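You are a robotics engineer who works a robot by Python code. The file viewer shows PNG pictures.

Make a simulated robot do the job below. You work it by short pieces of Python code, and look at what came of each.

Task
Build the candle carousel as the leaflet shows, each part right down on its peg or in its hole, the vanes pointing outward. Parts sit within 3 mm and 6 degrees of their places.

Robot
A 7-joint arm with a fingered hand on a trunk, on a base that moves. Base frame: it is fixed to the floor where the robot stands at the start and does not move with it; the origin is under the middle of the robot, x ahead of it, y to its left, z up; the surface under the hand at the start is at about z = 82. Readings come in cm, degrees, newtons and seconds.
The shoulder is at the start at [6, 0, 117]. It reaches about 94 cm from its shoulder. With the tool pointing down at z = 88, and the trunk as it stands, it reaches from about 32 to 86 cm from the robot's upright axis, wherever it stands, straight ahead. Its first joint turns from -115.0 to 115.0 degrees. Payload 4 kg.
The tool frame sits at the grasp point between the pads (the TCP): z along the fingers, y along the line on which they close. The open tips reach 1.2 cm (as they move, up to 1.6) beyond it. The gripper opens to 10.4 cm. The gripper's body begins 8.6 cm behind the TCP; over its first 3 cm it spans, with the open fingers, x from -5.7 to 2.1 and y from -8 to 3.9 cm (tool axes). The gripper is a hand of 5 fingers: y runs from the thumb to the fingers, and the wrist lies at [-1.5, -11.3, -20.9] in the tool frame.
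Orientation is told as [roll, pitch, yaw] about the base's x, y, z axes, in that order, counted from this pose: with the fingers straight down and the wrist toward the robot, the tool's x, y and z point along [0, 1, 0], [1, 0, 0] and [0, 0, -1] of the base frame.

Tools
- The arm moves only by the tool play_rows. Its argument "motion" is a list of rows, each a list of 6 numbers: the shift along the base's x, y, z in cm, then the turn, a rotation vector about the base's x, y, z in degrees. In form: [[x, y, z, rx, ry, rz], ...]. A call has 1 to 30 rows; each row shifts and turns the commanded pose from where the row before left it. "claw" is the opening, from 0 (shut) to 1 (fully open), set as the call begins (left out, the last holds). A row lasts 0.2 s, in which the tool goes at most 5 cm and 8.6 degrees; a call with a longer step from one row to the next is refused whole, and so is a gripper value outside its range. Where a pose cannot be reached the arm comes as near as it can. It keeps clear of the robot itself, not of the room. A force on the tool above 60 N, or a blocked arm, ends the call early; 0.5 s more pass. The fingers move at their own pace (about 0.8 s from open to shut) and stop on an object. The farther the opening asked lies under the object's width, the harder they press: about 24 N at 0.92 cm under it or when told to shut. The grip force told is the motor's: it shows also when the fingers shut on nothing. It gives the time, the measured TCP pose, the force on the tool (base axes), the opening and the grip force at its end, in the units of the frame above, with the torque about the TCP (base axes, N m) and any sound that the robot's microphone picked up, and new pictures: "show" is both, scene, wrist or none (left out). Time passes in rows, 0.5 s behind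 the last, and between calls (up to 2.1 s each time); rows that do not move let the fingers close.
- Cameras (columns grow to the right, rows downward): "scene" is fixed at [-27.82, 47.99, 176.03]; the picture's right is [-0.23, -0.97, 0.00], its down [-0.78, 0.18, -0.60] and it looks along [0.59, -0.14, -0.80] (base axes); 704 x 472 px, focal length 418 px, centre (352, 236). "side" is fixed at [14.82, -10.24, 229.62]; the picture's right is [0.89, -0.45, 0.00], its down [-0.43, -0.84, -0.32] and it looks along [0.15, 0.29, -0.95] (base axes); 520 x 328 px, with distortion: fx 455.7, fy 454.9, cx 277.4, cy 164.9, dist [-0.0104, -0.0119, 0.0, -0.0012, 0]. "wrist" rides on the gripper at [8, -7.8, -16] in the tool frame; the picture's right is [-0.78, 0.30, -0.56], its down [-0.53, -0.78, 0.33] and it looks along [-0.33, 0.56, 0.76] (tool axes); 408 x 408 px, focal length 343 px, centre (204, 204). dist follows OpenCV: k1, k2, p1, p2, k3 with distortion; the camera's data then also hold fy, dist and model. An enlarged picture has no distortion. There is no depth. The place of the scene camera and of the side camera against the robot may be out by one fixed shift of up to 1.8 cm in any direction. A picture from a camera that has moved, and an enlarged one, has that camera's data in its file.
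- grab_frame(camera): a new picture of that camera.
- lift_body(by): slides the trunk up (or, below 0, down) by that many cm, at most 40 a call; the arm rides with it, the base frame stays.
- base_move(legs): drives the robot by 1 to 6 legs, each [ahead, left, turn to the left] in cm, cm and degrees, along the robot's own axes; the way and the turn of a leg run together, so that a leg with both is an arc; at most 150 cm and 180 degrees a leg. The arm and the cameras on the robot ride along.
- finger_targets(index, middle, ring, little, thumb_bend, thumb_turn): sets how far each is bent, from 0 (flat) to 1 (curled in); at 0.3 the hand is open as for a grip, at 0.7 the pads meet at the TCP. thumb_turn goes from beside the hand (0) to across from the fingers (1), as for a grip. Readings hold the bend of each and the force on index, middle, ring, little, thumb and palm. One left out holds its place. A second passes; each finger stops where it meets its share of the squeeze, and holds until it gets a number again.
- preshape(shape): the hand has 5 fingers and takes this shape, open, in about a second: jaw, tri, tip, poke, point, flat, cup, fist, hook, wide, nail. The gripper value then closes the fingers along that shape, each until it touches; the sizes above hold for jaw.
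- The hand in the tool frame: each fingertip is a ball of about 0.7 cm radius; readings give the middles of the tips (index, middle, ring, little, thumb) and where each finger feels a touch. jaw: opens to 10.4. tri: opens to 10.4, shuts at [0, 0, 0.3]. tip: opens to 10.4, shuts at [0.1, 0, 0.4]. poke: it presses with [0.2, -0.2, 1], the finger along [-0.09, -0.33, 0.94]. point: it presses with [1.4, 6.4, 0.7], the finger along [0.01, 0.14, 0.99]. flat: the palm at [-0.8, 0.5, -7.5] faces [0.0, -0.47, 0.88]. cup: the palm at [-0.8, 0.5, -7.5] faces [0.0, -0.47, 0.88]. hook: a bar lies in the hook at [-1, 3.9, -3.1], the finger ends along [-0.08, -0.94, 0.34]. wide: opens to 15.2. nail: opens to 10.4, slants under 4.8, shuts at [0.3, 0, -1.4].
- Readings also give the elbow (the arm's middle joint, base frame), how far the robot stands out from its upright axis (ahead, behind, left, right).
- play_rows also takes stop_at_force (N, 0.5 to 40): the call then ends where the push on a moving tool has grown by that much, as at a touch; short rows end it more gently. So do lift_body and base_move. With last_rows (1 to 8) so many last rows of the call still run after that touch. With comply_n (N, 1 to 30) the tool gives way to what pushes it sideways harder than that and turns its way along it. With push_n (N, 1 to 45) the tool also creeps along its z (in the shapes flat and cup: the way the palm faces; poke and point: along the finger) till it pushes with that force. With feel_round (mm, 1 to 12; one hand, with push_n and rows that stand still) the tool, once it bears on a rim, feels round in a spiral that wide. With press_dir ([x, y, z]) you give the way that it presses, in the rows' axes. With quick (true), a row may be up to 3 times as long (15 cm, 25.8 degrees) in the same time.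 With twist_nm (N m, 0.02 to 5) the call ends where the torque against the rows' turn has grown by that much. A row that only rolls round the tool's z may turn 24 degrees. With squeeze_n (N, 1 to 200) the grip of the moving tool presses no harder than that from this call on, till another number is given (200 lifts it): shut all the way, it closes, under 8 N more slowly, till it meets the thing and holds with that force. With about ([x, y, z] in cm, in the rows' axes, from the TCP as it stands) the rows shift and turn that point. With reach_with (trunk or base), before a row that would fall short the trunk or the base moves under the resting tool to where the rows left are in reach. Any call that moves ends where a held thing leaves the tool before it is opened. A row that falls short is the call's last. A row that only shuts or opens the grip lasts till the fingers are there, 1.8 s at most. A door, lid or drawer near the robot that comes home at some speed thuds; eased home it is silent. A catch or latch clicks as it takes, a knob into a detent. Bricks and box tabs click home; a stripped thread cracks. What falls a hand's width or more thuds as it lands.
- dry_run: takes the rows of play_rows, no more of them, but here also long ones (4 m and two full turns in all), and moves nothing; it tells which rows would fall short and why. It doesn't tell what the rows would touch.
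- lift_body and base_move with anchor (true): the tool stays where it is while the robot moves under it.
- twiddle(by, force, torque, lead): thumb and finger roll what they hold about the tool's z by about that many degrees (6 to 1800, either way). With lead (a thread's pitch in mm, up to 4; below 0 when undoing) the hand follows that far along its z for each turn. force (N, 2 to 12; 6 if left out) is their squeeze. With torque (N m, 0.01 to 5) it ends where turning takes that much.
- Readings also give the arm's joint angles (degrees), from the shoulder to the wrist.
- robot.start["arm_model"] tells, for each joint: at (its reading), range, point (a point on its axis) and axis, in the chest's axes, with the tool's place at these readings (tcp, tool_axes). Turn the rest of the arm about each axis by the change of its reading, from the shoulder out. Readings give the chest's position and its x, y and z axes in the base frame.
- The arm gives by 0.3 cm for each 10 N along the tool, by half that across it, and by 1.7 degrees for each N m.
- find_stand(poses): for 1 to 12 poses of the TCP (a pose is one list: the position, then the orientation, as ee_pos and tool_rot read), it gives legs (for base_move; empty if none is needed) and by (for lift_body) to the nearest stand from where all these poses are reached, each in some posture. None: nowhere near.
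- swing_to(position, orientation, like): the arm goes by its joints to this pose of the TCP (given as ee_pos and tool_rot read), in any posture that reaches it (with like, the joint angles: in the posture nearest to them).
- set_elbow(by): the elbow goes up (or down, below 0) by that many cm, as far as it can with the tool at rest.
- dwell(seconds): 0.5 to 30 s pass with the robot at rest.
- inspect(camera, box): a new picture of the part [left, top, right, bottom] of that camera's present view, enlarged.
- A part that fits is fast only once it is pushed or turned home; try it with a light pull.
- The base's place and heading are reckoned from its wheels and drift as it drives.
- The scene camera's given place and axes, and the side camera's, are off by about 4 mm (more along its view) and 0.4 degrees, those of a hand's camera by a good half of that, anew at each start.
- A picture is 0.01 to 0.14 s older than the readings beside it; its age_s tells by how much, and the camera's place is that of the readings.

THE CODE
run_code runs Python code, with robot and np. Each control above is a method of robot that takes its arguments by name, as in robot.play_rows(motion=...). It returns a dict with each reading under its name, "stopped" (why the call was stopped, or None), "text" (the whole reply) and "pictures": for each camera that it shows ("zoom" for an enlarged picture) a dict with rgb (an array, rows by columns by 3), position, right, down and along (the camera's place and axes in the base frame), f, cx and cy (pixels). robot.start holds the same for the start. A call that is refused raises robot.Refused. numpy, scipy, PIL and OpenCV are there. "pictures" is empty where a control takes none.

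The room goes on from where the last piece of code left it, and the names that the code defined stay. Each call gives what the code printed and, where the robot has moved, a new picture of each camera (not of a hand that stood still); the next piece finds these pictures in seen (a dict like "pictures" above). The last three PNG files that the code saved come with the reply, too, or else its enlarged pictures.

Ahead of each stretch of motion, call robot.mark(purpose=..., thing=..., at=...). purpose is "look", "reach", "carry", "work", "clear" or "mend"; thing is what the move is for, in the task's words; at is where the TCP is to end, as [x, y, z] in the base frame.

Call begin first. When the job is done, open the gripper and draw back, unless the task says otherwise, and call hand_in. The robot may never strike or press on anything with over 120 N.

Request:
begin()

```text
The code runs in /workdir/runs/start0.
time_s: 0.0
ee_pos: [48.67, 18.76, 119.33]
tool_rot: [0.0, 0.0, 0.1]
wrist_force: [-0.5, 0.0, 0.4]
moment: [0.01, 0.01, 0.0]
finger_gap: 10.37
grasp_force: 0.0
shape: jaw
bend: [0.3, 0.3, 0.3, 0.3, 0.3, 0.97]
finger forces: [0.1, 0.1, 0.1, 0.0, 0.0, 0.1]
fingertips: [[0.62, 5.73, 0.23], [-1.1, 5.88, 0.39], [-2.81, 5.94, 0.02], [-4.27, 5.7, -1.91], [-0.08, -5.87, 0.21]]
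joint angles: [-22.7, 4.2, 6.3, 105.2, -27.3, 40.5, 45.0]
elbow: [8.34, 1.08, 151.89]
trunk travel left (down, up): [-75.0, 24.0]
robot x, y, heading: [0.0, 0.04, 0.1]
stands out: [56.3, 27.6, 27.6, 27.6]
chest position: [0.03, 0.08, 117.03]
chest axes: [[1.0, 0.0, -0.0008], [0.0, 1.0, -0.0011], [0.0008, 0.0011, 1.0]]
at 0 s; pictures: scene, wrist, side
```

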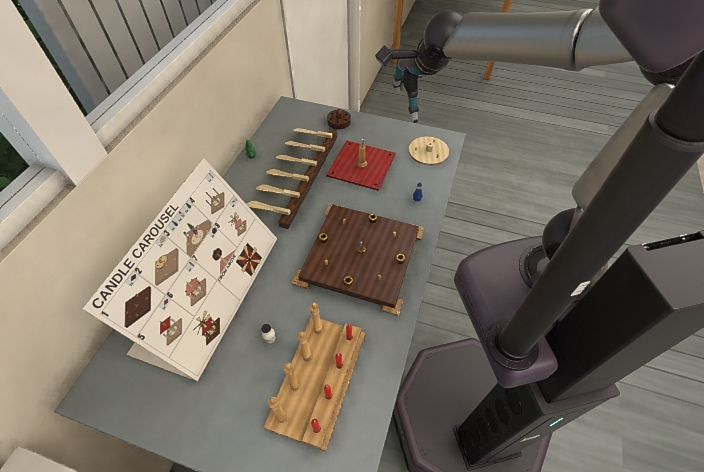

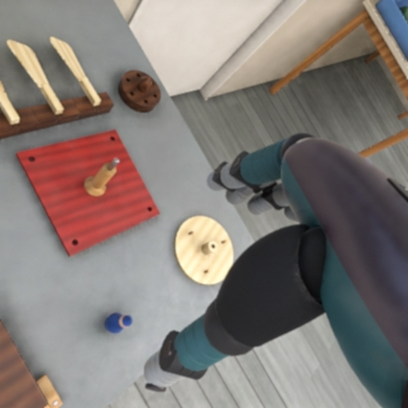

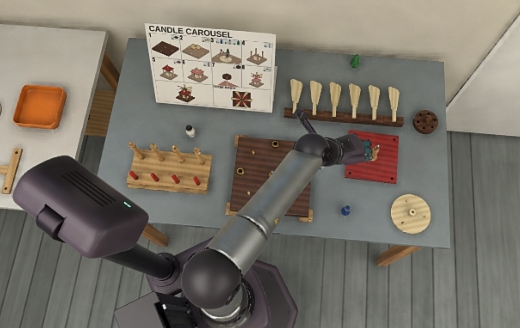

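```python
from PIL import Image
import json
print(robot.start.keys())
print(robot.start['arm_model'])
for k,v in robot.start['pictures'].items():
    print(k,{a:b for a,b in v.items() if a!='rgb'})
def zoom(cam,box,name=None):
    r=robot.inspect(camera=cam,box=box)
    p=r['pictures']['zoom']
    if name: Image.fromarray(p['rgb']).save(name+'.png')
    return p
z1=zoom('side',[140,15,285,120],'a')
z2=zoom('scene',[80,150,285,385],'b')
print(z1['rgb'].shape,{a:b for a,b in z1.items() if a!='rgb'})
```

```text
dict_keys(['stopped', 'text', 'time_s', 'ee_pos', 'tool_rot', 'wrist_force', 'moment', 'finger_gap', 'grasp_force', 'shape', 'bend', 'finger forces', 'fingertips', 'joint angles', 'elbow', 'trunk travel left (down, up)', 'robot x, y, heading', 'stands out', 'chest position', 'chest axes', 'pictures', 'arm_model'])
{'at': [-22.69, 4.17, 6.31, 105.18, -27.3, 40.51, 45.02], 'range': [[-112.0, 112.0], [-18.0, 155.0], [-147.0, 147.0], [2.0, 152.0], [-164.0, 164.0], [-115.0, 115.0], [-172.0, 172.0]], 'point': [[5.91, -0.11, -9.98], [5.9, -0.12, 0.02], [6.6, 0.16, 10.49], [8.22, 0.82, 34.93], [17.46, 5.97, 31.23], [37.08, 16.91, 23.38], [41.3, 16.92, 17.8]], 'axis': [[0.0008, 0.0011, -1.0], [-0.3857, 0.9226, 0.0007], [0.0663, 0.027, 0.9974], [-0.4845, 0.8748, 0.0085], [0.8245, 0.4598, -0.3298], [-0.5646, 0.7073, -0.4254], [0.6024, 0.0008, -0.7982]], 'slides': [False, False, False, False, False, False, False], 'tcp': [48.44, 18.44, 2.47], 'tool_axes': [[0.0, 1.0, 0.001], [1.0, 0.0, 0.0008], [0.0008, 0.001, -1.0]]}
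scene {'position': array([-27.82,  47.99, 176.03]), 'right': array([-0.2278, -0.9737,  0.    ]), 'down': array([-0.7776,  0.1819, -0.6018]), 'along': array([ 0.586 , -0.1371, -0.7986]), 'f': 417.8, 'cx': 352.0, 'cy': 236.0, 'age_s': 0.051}
wrist {'position': array([ 40.92,  26.85, 135.33]), 'right': array([ 0.2969, -0.7756,  0.557 ]), 'down': array([-0.7771, -0.5353, -0.3311]), 'along': array([ 0.5549, -0.3344, -0.7616]), 'f': 343.4, 'cx': 204.0, 'cy': 204.0, 'age_s': 0.028}
side {'position': array([ 14.82, -10.24, 229.62]), 'right': array([ 0.8929, -0.4504,  0.    ]), 'down': array([-0.4261, -0.8447, -0.3239]), 'along': array([ 0.1459,  0.2892, -0.9461]), 'f': 455.7, 'cx': 277.4, 'cy': 164.9, 'fy': 454.9, 'dist': array([-0.0104, -0.0119,  0.    , -0.0012,  0.    ]), 'model': 'radial', 'age_s': 0.049}
(327, 520, 3) {'position': array([ 14.82, -10.24, 229.62]), 'right': array([ 0.8929, -0.4504,  0.    ]), 'down': array([-0.4261, -0.8447, -0.3239]), 'along': array([ 0.1459,  0.2892, -0.9461]), 'f': 1414.4, 'cx': 461.5, 'cy': 466.9, 'age_s': 0.049}
at 0 s; pictures: a.png, b.png
```

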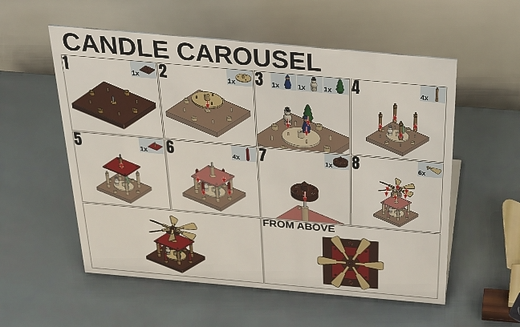

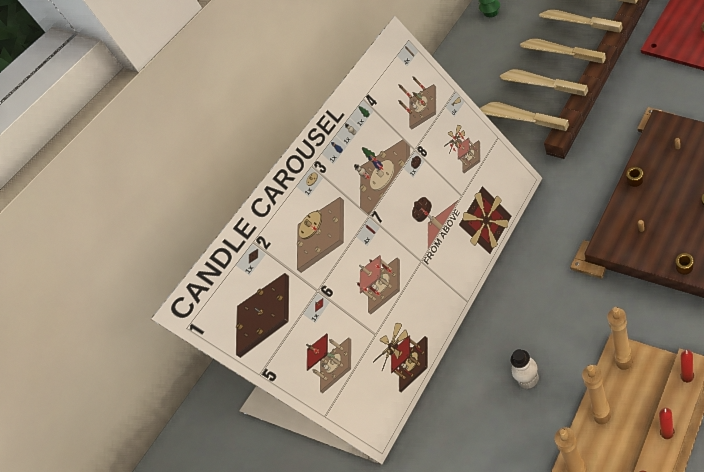

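```python
import cv2
def up(p,name,s=2):
    im=Image.fromarray(p['rgb']); im=im.resize((im.width*s,im.height*s),Image.LANCZOS); im.save(name+'.png')
up(zoom('side',[145,30,215,74]),'a')
up(zoom('side',[210,36,280,80]),'b')
up(zoom('side',[150,57,220,101]),'c')
```

```text
at 0 s; pictures: a.png, b.png, c.png
```

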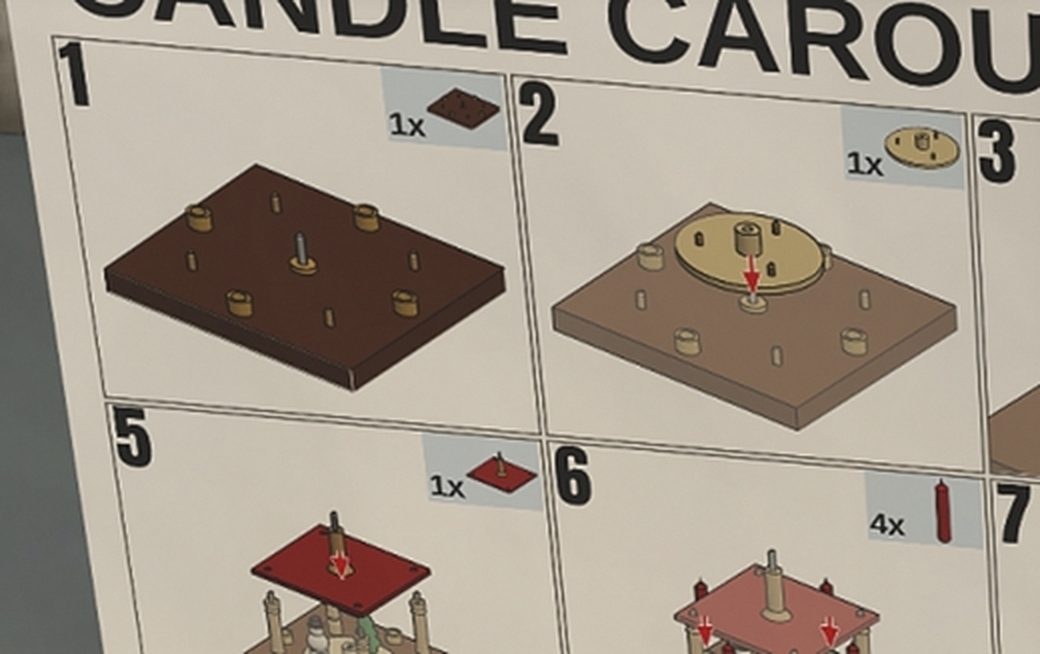

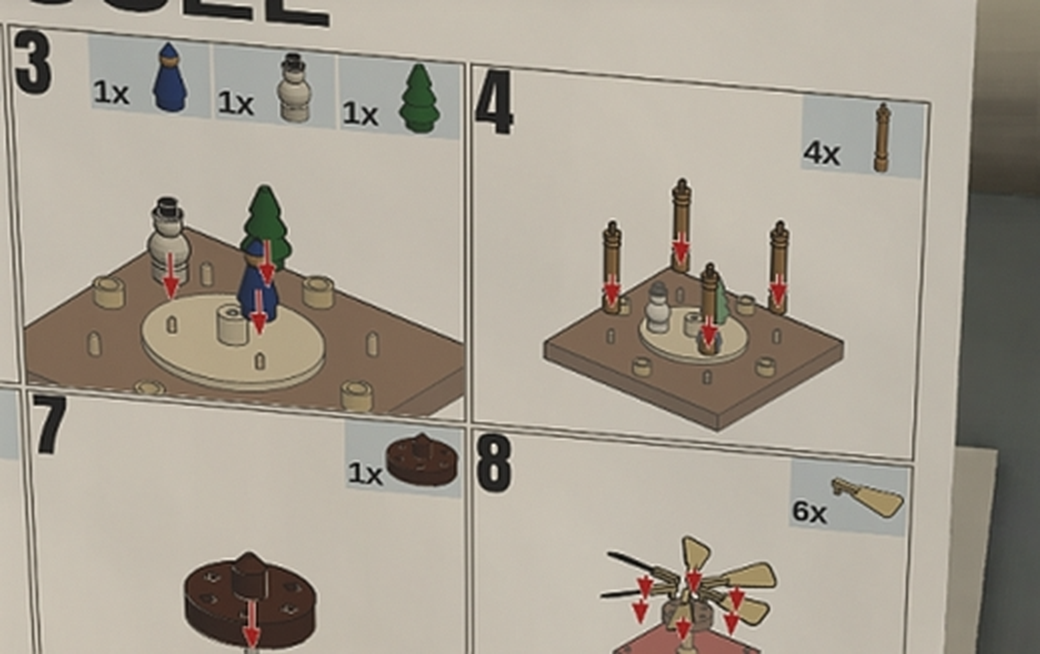

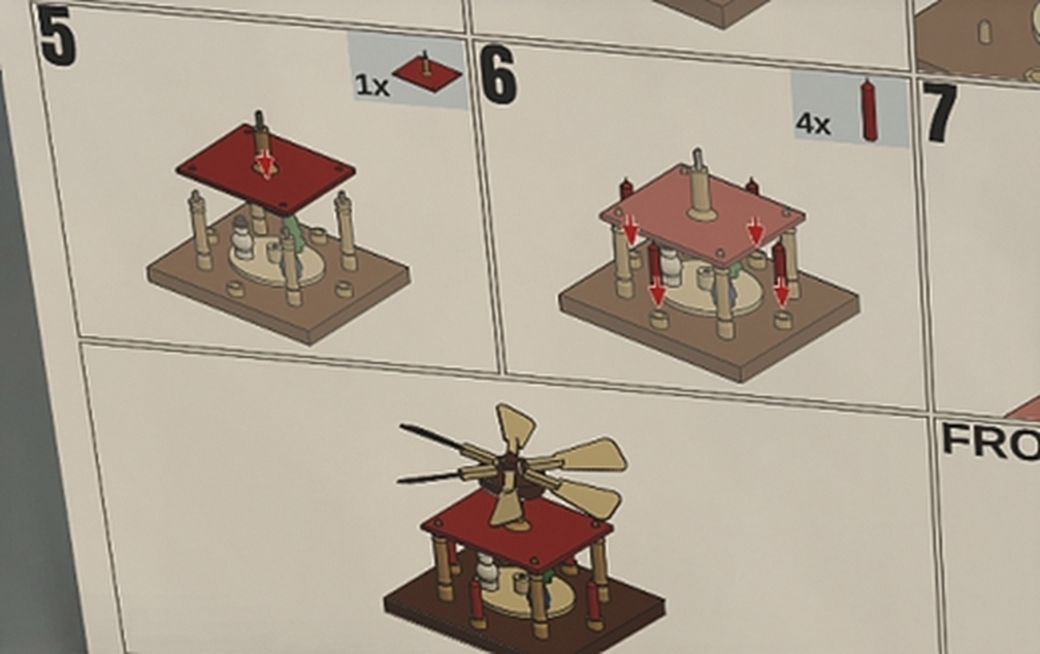

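```python
up(zoom('side',[205,60,285,112]),'a')
up(zoom('scene',[160,185,270,260]),'b')
up(zoom('scene',[130,245,250,325]),'c')
```

```text
at 0 s; pictures: a.png, b.png, c.png
```

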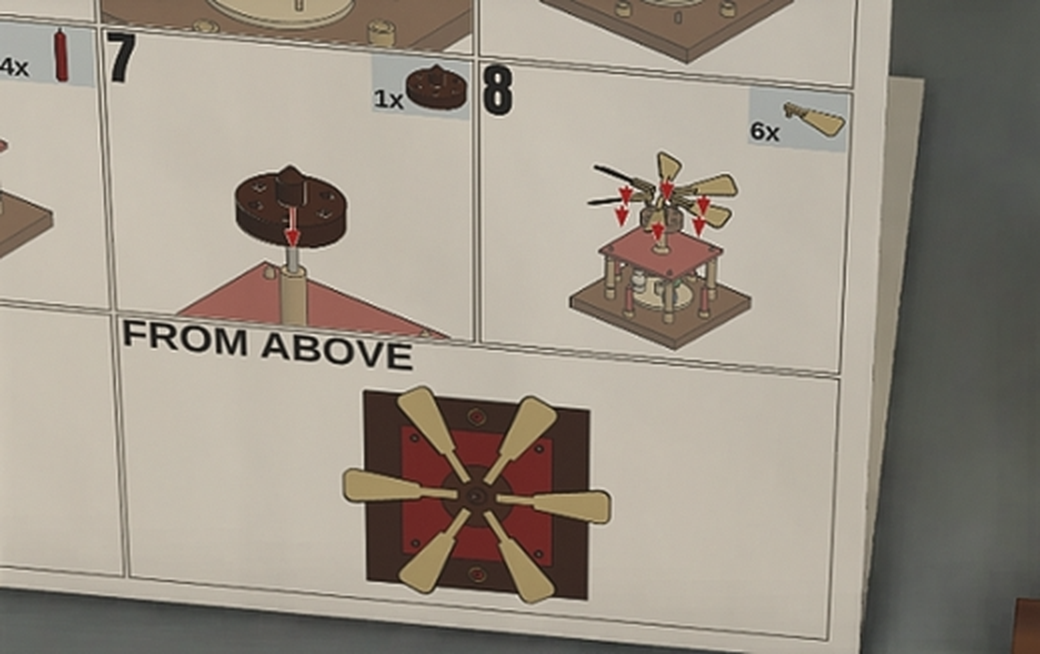

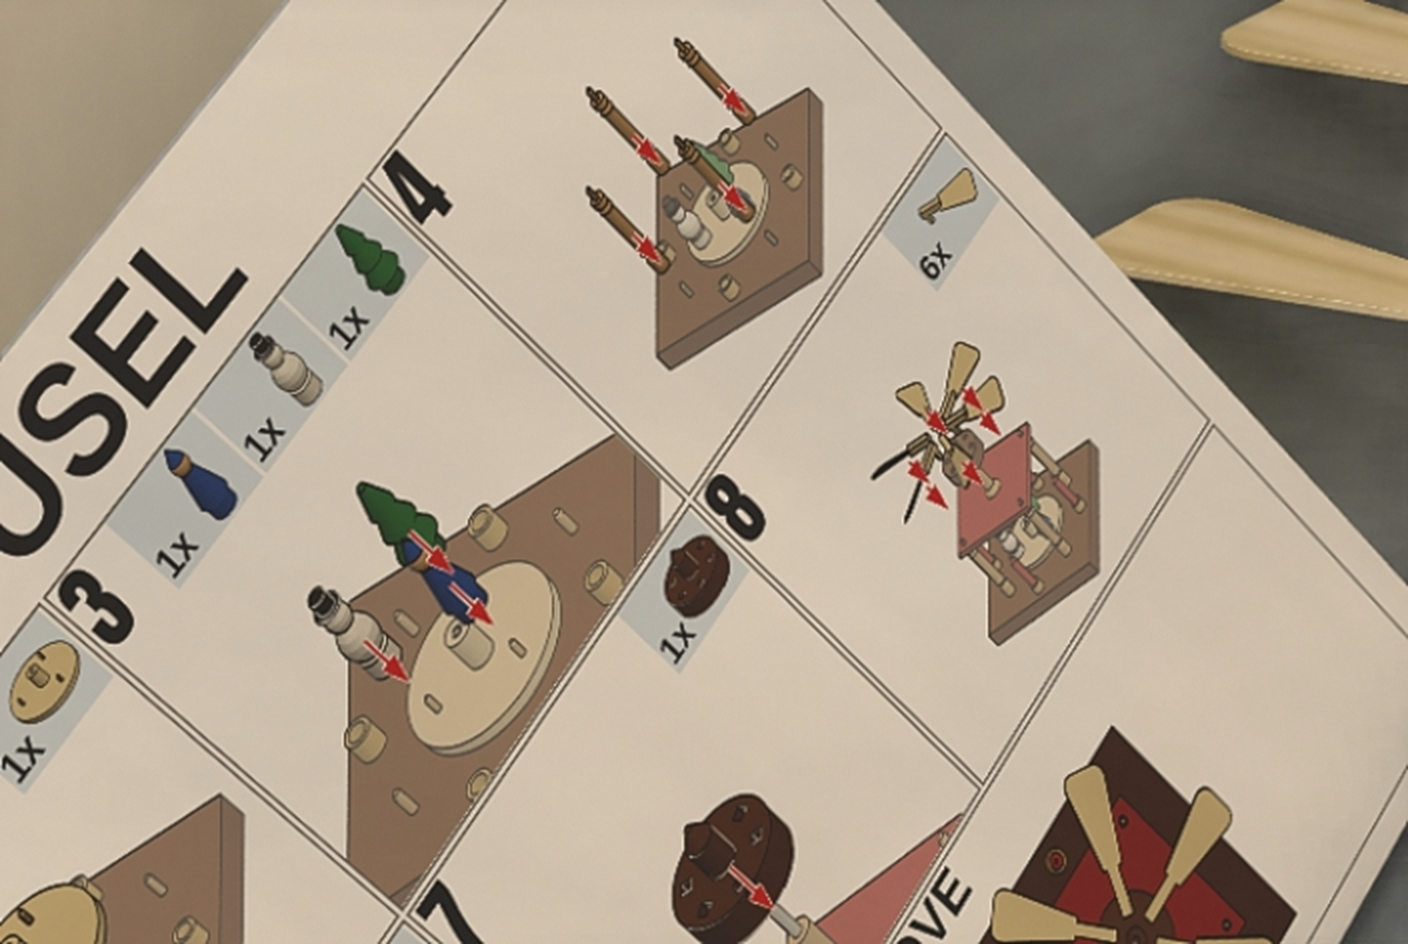

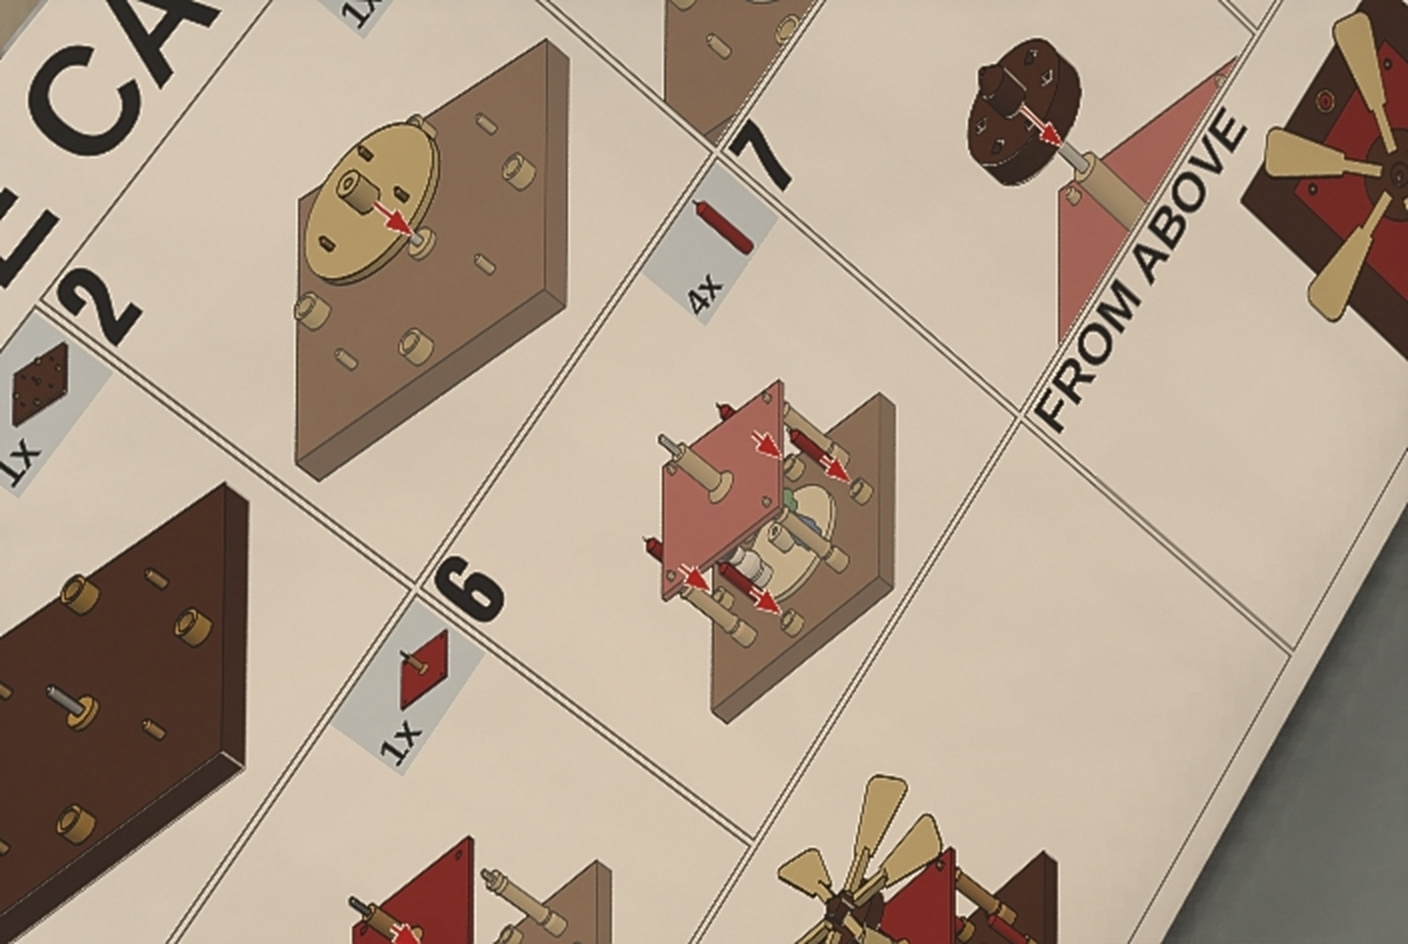

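```python
Z={}
Z['sc_base']=zoom('scene',[285,195,435,315]); up(Z['sc_base'],'a')
Z['sc_rack']=zoom('scene',[245,295,395,455]); up(Z['sc_rack'],'b')
Z['sc_top']=zoom('scene',[315,100,465,210]); up(Z['sc_top'],'c')
```

```text
at 0 s; pictures: a.png, b.png, c.png
```

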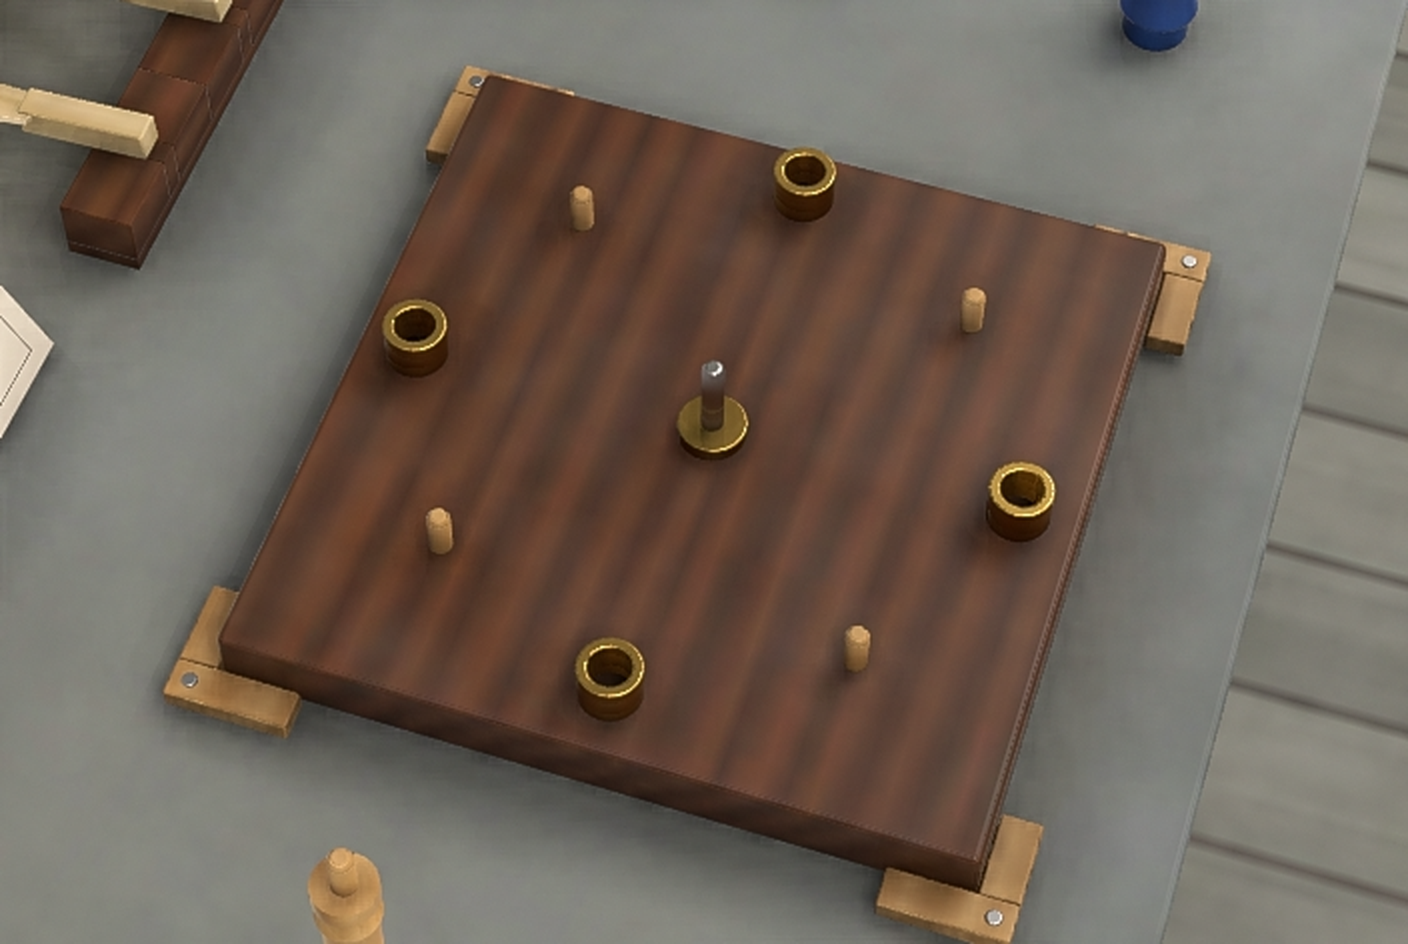

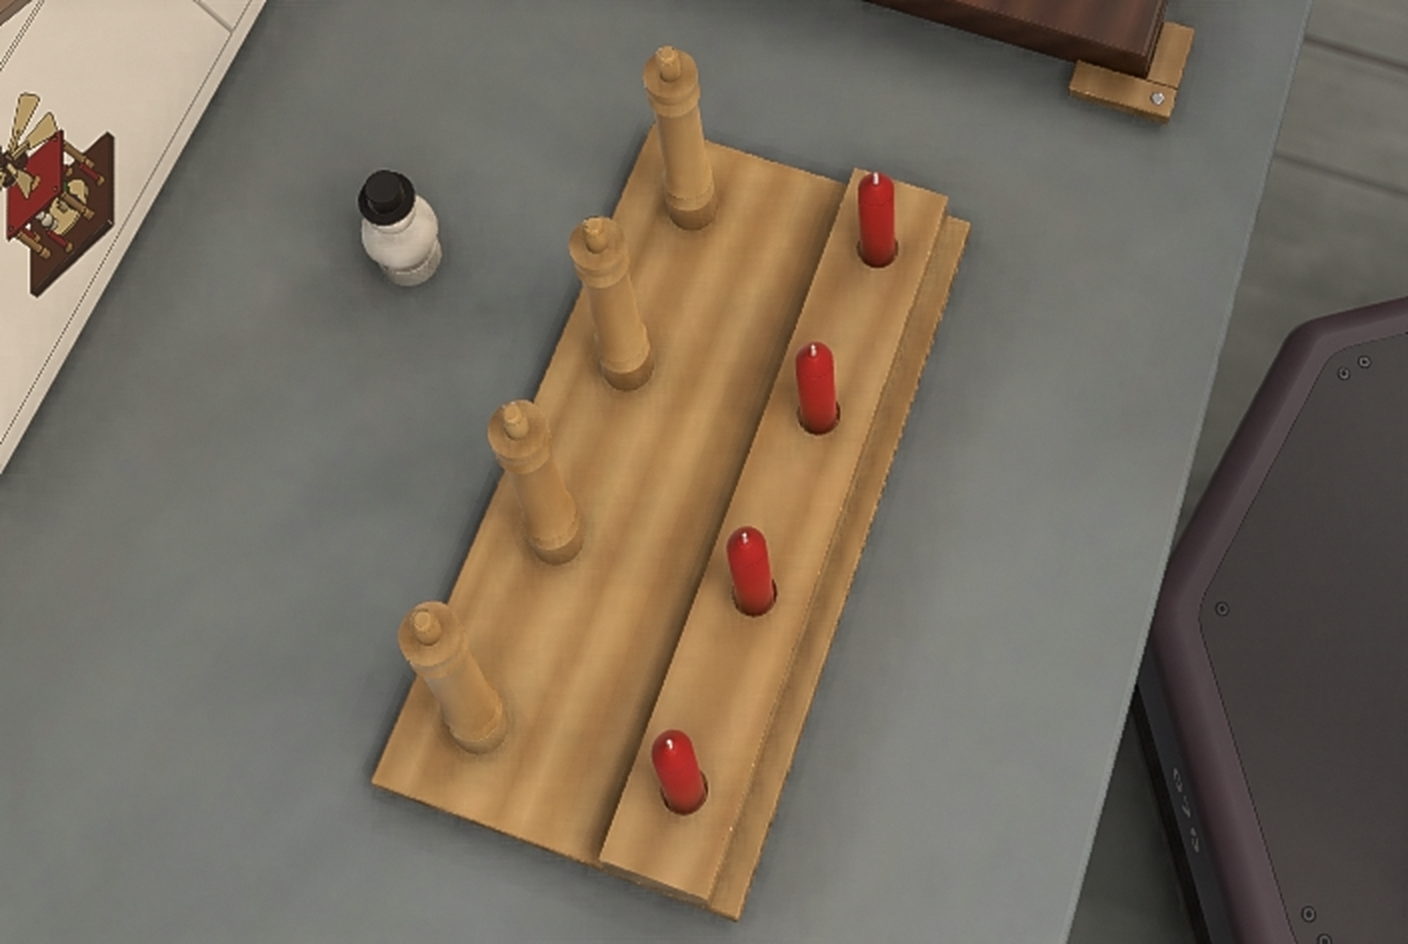

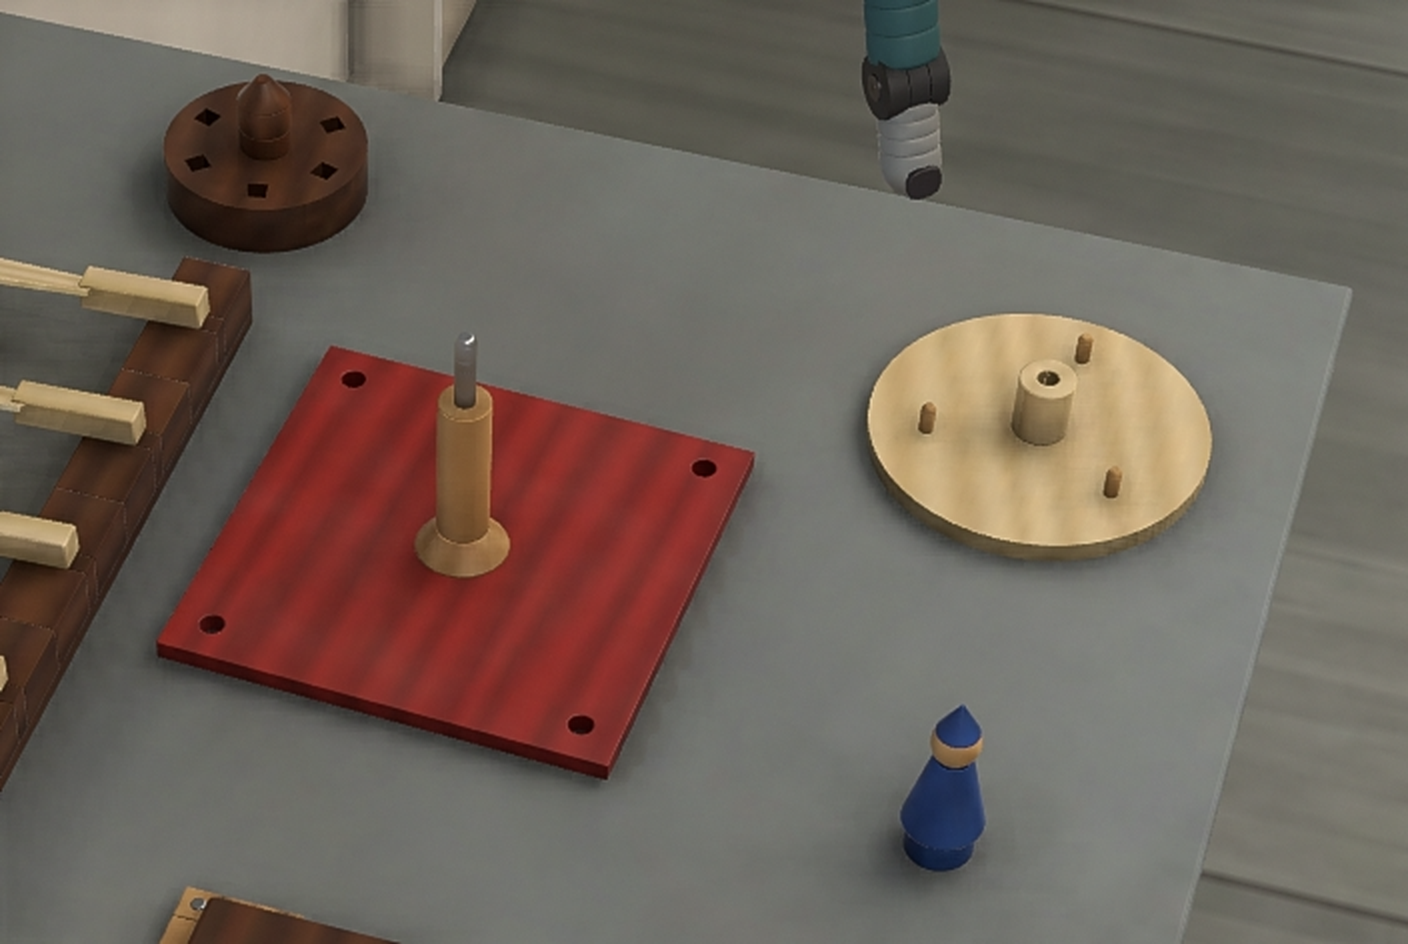

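```python
Z['sc_van']=zoom('scene',[235,105,355,230]); up(Z['sc_van'],'a')
Z['si_van']=zoom('side',[278,48,445,153]); up(Z['si_van'],'b')
Z['si_top']=zoom('side',[325,125,450,240]); up(Z['si_top'],'c')
```

```text
at 0 s; pictures: a.png, b.png, c.png
```

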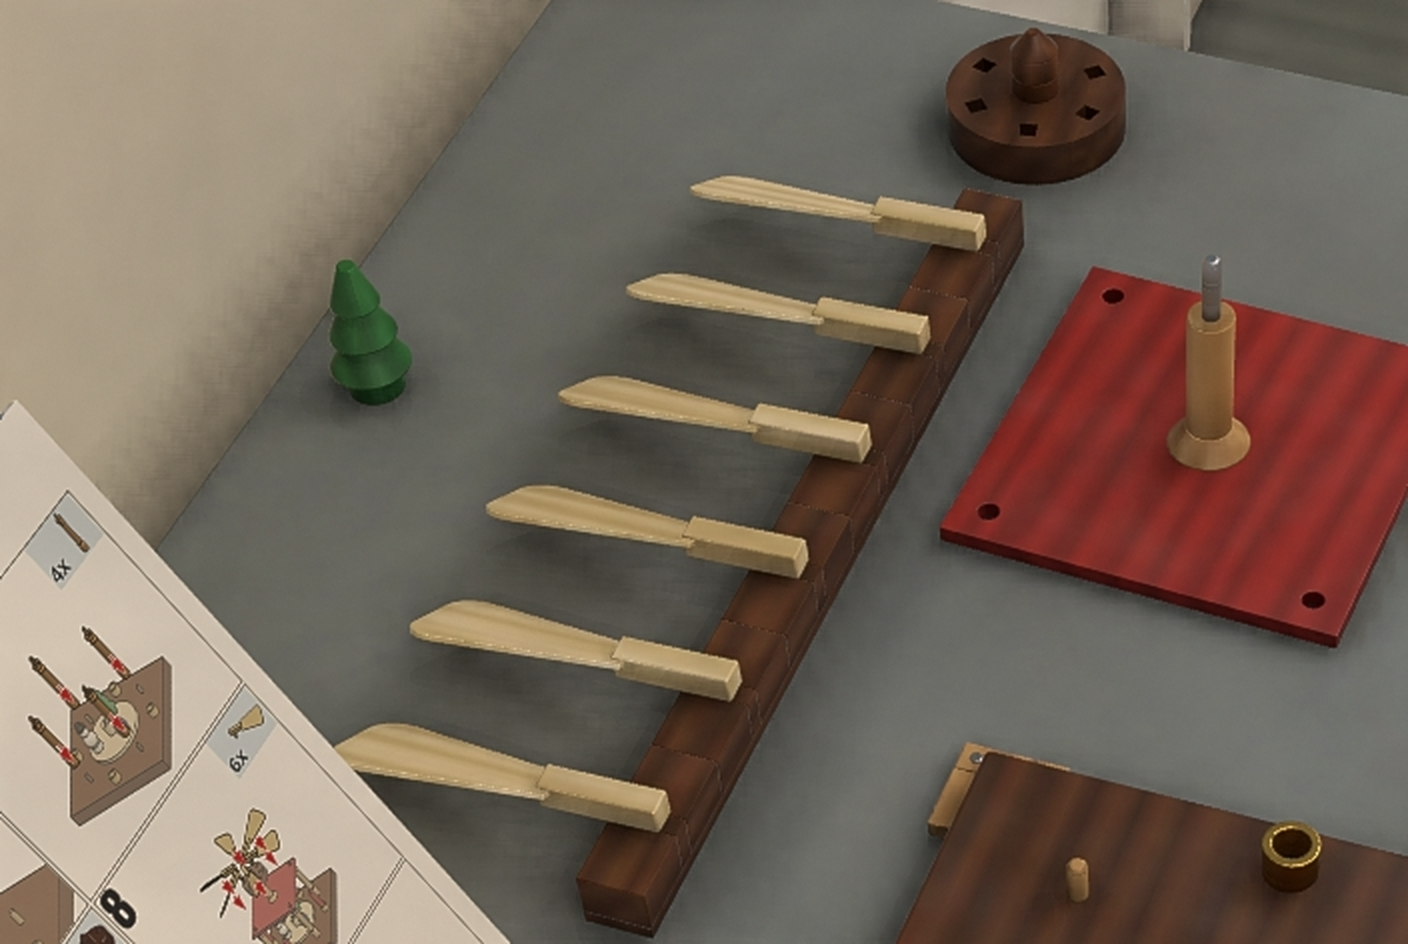

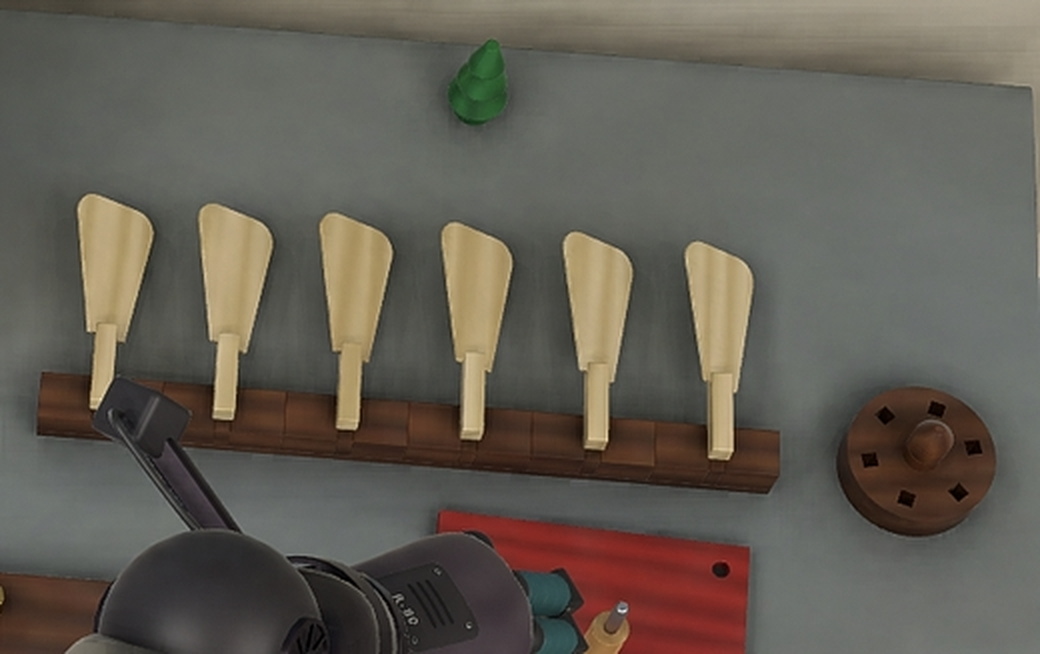

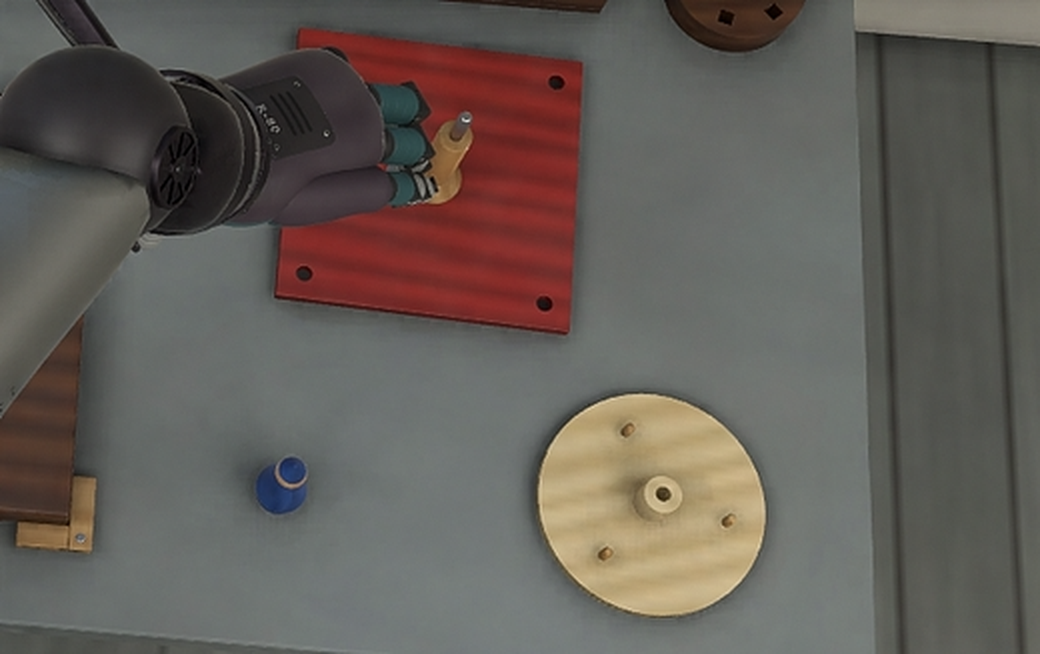

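```python
Z['si_rack']=zoom('side',[120,118,220,200]); up(Z['si_rack'],'a')
Z['si_base']=zoom('side',[220,125,320,228]); up(Z['si_base'],'b')
Z['w0']=zoom('wrist',[0,20,270,290]); up(Z['w0'],'c',3)
for k,v in Z.items(): print(k,v['rgb'].shape,v['f'],v['cx'],v['cy'])
```

```text
sc_base (472, 704, 3) 1643.3 320.5 161.3
sc_rack (472, 704, 3) 1232.5 446.4 -174.1
sc_top (472, 704, 3) 1792.7 188.9 583.6
sc_van (472, 704, 3) 1577.6 567.2 494.7
si_van (327, 520, 3) 1412.1 -1.8 364.1
si_top (327, 520, 3) 1291.0 -53.0 113.5
si_rack (327, 520, 3) 1814.7 687.7 187.3
si_base (327, 520, 3) 1445.1 283.3 126.7
w0 (408, 408, 3) 519.0 308.3 278.0
at 0 s; pictures: a.png, b.png, c.png
```

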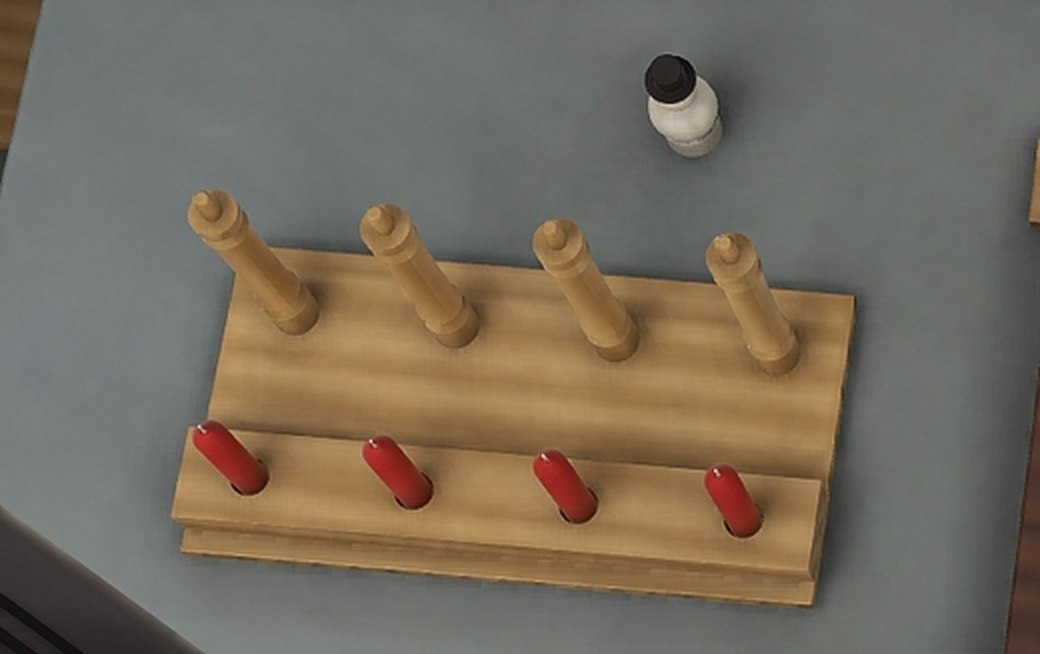

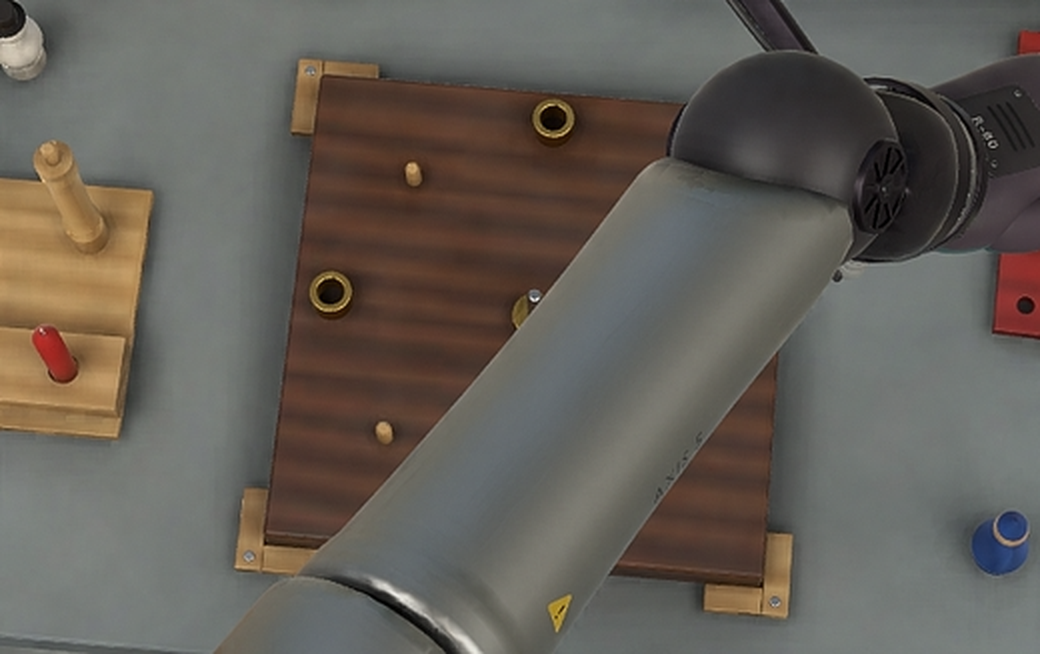

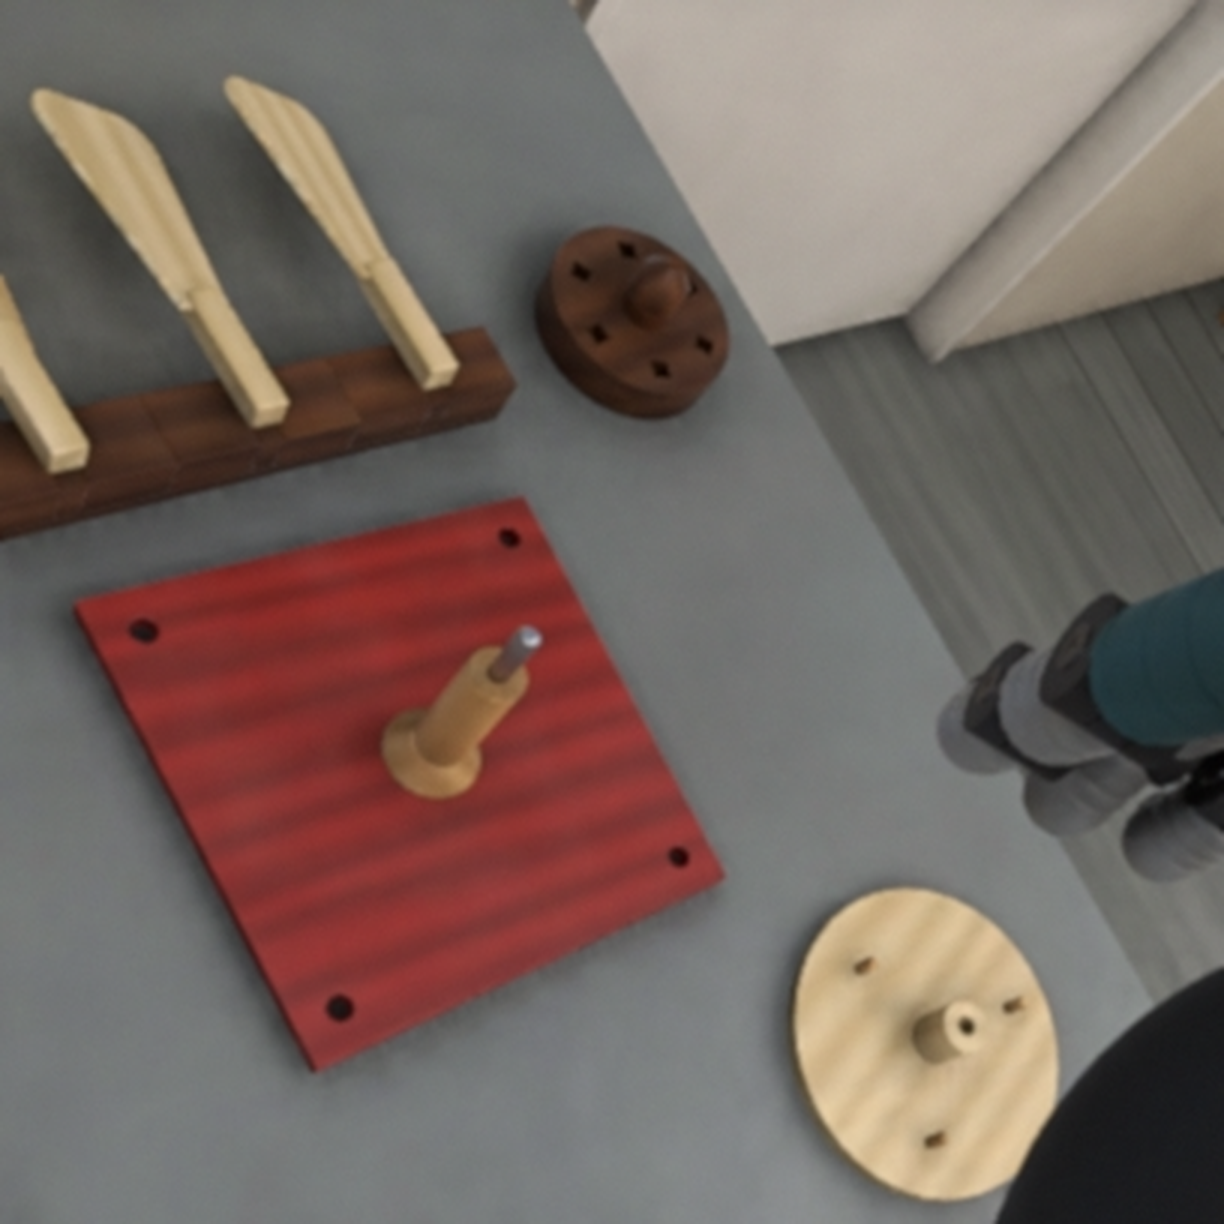

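```python
from scipy.spatial.transform import Rotation as Rot
from scipy.optimize import least_squares
np.set_printoptions(precision=2,suppress=True,linewidth=160)
def ray(p,u,v,s=1):
    d=p['along']+p['right']*(u/s-p['cx'])/p['f']+p['down']*(v/s-p['cy'])/p.get('fy',p['f'])
    return np.array(p['position'],float),d/np.linalg.norm(d)
def tri(rays):
    A=np.zeros((3,3));b=np.zeros(3)
    for o,d in rays:
        M=np.eye(3)-np.outer(d,d);A+=M;b+=M@o
    x=np.linalg.solve(A,b)
    return x,[np.linalg.norm(np.cross(x-o,d)) for o,d in rays]
def onz(r,z):
    o,d=r; return o+d*(z-o[2])/d[2]
def proj(p,X,s=1):
    X=np.asarray(X,float)-p['position']
    w=X@p['along']
    return np.stack([(X@p['right'])/w*p['f']+p['cx'],(X@p['down'])/w*p.get('fy',p['f'])+p['cy']],-1)*s
obs={
'rA':[('sc_top',353,379,2),('si_top',556,82,2),('w0',509,538,3)],
'rB':[('sc_top',704,468,2),('si_top',544,303,2),('w0',679,857,3)],
'rC':[('sc_top',580,724,2),('si_top',304,273,2),('w0',340,1008,3)],
'rD':[('sc_top',211,624,2),('w0',144,631,3)],
'rpin':[('sc_top',466,338,2),('si_top',466,117,2),('w0',529,636,3)],
'dhole':[('sc_top',1048,378,2),('si_top',663,494,2),('w0',966,1026,3)],
'h1':[('sc_top',207,117,2),('si_van',937,409,2),('w0',627,249,3)],
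'h2':[('sc_top',197,162,2),('si_van',884,414,2),('w0',581,271,3)],
'h3':[('sc_top',257,190,2),('si_van',870,459,2),('w0',598,333,3)],
'h4':[('sc_top',324,171,2),('si_van',906,498,2),('w0',661,369,3)],
'h5':[('sc_top',332,124,2),('si_van',958,492,2),('w0',704,344,3)],
'cupN':[('sc_base',415,324,2),('si_base',553,119,2)],
'cupW':[('sc_base',609,667,2),('si_base',331,292,2)],
'scrNW':[('sc_base',189,680,2),('si_base',311,71,2)],
'scrSW':[('sc_base',994,917,2),('si_base',249,556,2)],
'scrSE':[('sc_base',1189,261,2),('si_base',775,602,2)],
'bpin':[('sc_base',713,368,2),('si_base',535,296,2)],
'w1':[('sc_rack',876,174,2),('si_rack',715,468,2)],
'w4':[('sc_rack',669,740,2),('si_rack',200,425,2)],
'p1':[('sc_rack',667,55,2),('si_rack',726,241,2)],
'p4':[('sc_rack',423,619,2),('si_rack',202,199,2)],
}
for k,o in obs.items():
    rs=[ray(Z[a],u,v,s) for a,u,v,s in o]
    x,e=tri(rs)
    s=f'{k} {x} {np.array(e)}'
    if len(o)==3:
        s+=f' fixed only: {tri(rs[:2])[0]} {tri(rs[:2])[1][0]:.2f}  sc+w {tri([rs[0],rs[2]])[0]}'
    print(s)
```

```text
rA [77.87 24.74 83.77] [0.6  0.39 0.97] fixed only: [77.47 24.45 83.65] 0.12  sc+w [79.22 24.65 82.54]
rB [70.19 12.95 83.31] [0.64 0.51 1.03] fixed only: [69.39 12.7  83.77] 0.13  sc+w [72.44 12.17 80.86]
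rC [58.56 20.98 82.94] [0.65 0.56 1.01] fixed only: [57.67 20.72 83.65] 0.14  sc+w [59.7  20.69 81.59]
rD [67.3  32.78 82.47] [0.77 0.77]
rpin [68.15 22.9  93.32] [0.62 0.43 1.02] fixed only: [67.62 22.6  93.35] 0.13  sc+w [69.64 22.71 91.93]
dhole [69.57 -0.26 85.46] [0.62 0.59 1.  ] fixed only: [68.6  -0.39 86.22] 0.08  sc+w [72.45 -1.99 82.34]
h1 [92.92 27.27 85.48] [0.55 0.34 0.88] fixed only: [92.89 26.99 85.01] 0.09  sc+w [92.63 27.44 85.85]
h2 [90.02 28.27 85.62] [0.57 0.31 0.87] fixed only: [89.97 28.01 85.15] 0.12  sc+w [90.19 28.38 85.6 ]
h3 [87.93 26.31 85.46] [0.6  0.31 0.91] fixed only: [87.8  26.03 85.07] 0.14  sc+w [88.33 26.39 85.24]
h4 [88.5  23.43 85.42] [0.58 0.35 0.93] fixed only: [88.32 23.14 85.08] 0.11  sc+w [89.26 23.46 84.9 ]
h5 [91.26 22.47 85.47] [0.54 0.37 0.91] fixed only: [91.1  22.15 85.14] 0.08  sc+w [91.56 22.57 85.36]
cupN [39.47 40.3  86.84] [0.19 0.19]
cupW [24.82 36.88 86.79] [0.2 0.2]
scrNW [29.5  49.95 83.38] [0.24 0.24]
scrSW [15.15 26.88 83.72] [0.2 0.2]
scrSE [38.24 12.58 83.75] [0.14 0.14]
bpin [33.91 31.28 88.91] [0.19 0.19]
w1 [10.67 39.85 92.19] [0.28 0.28]
w4 [-6.91 50.67 92.37] [0.28 0.28]
p1 [14.9  46.6  96.58] [0.3 0.3]
p4 [-2.79 57.38 96.85] [0.3 0.3]
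at 0 s; pictures: none, as the robot has not moved
```

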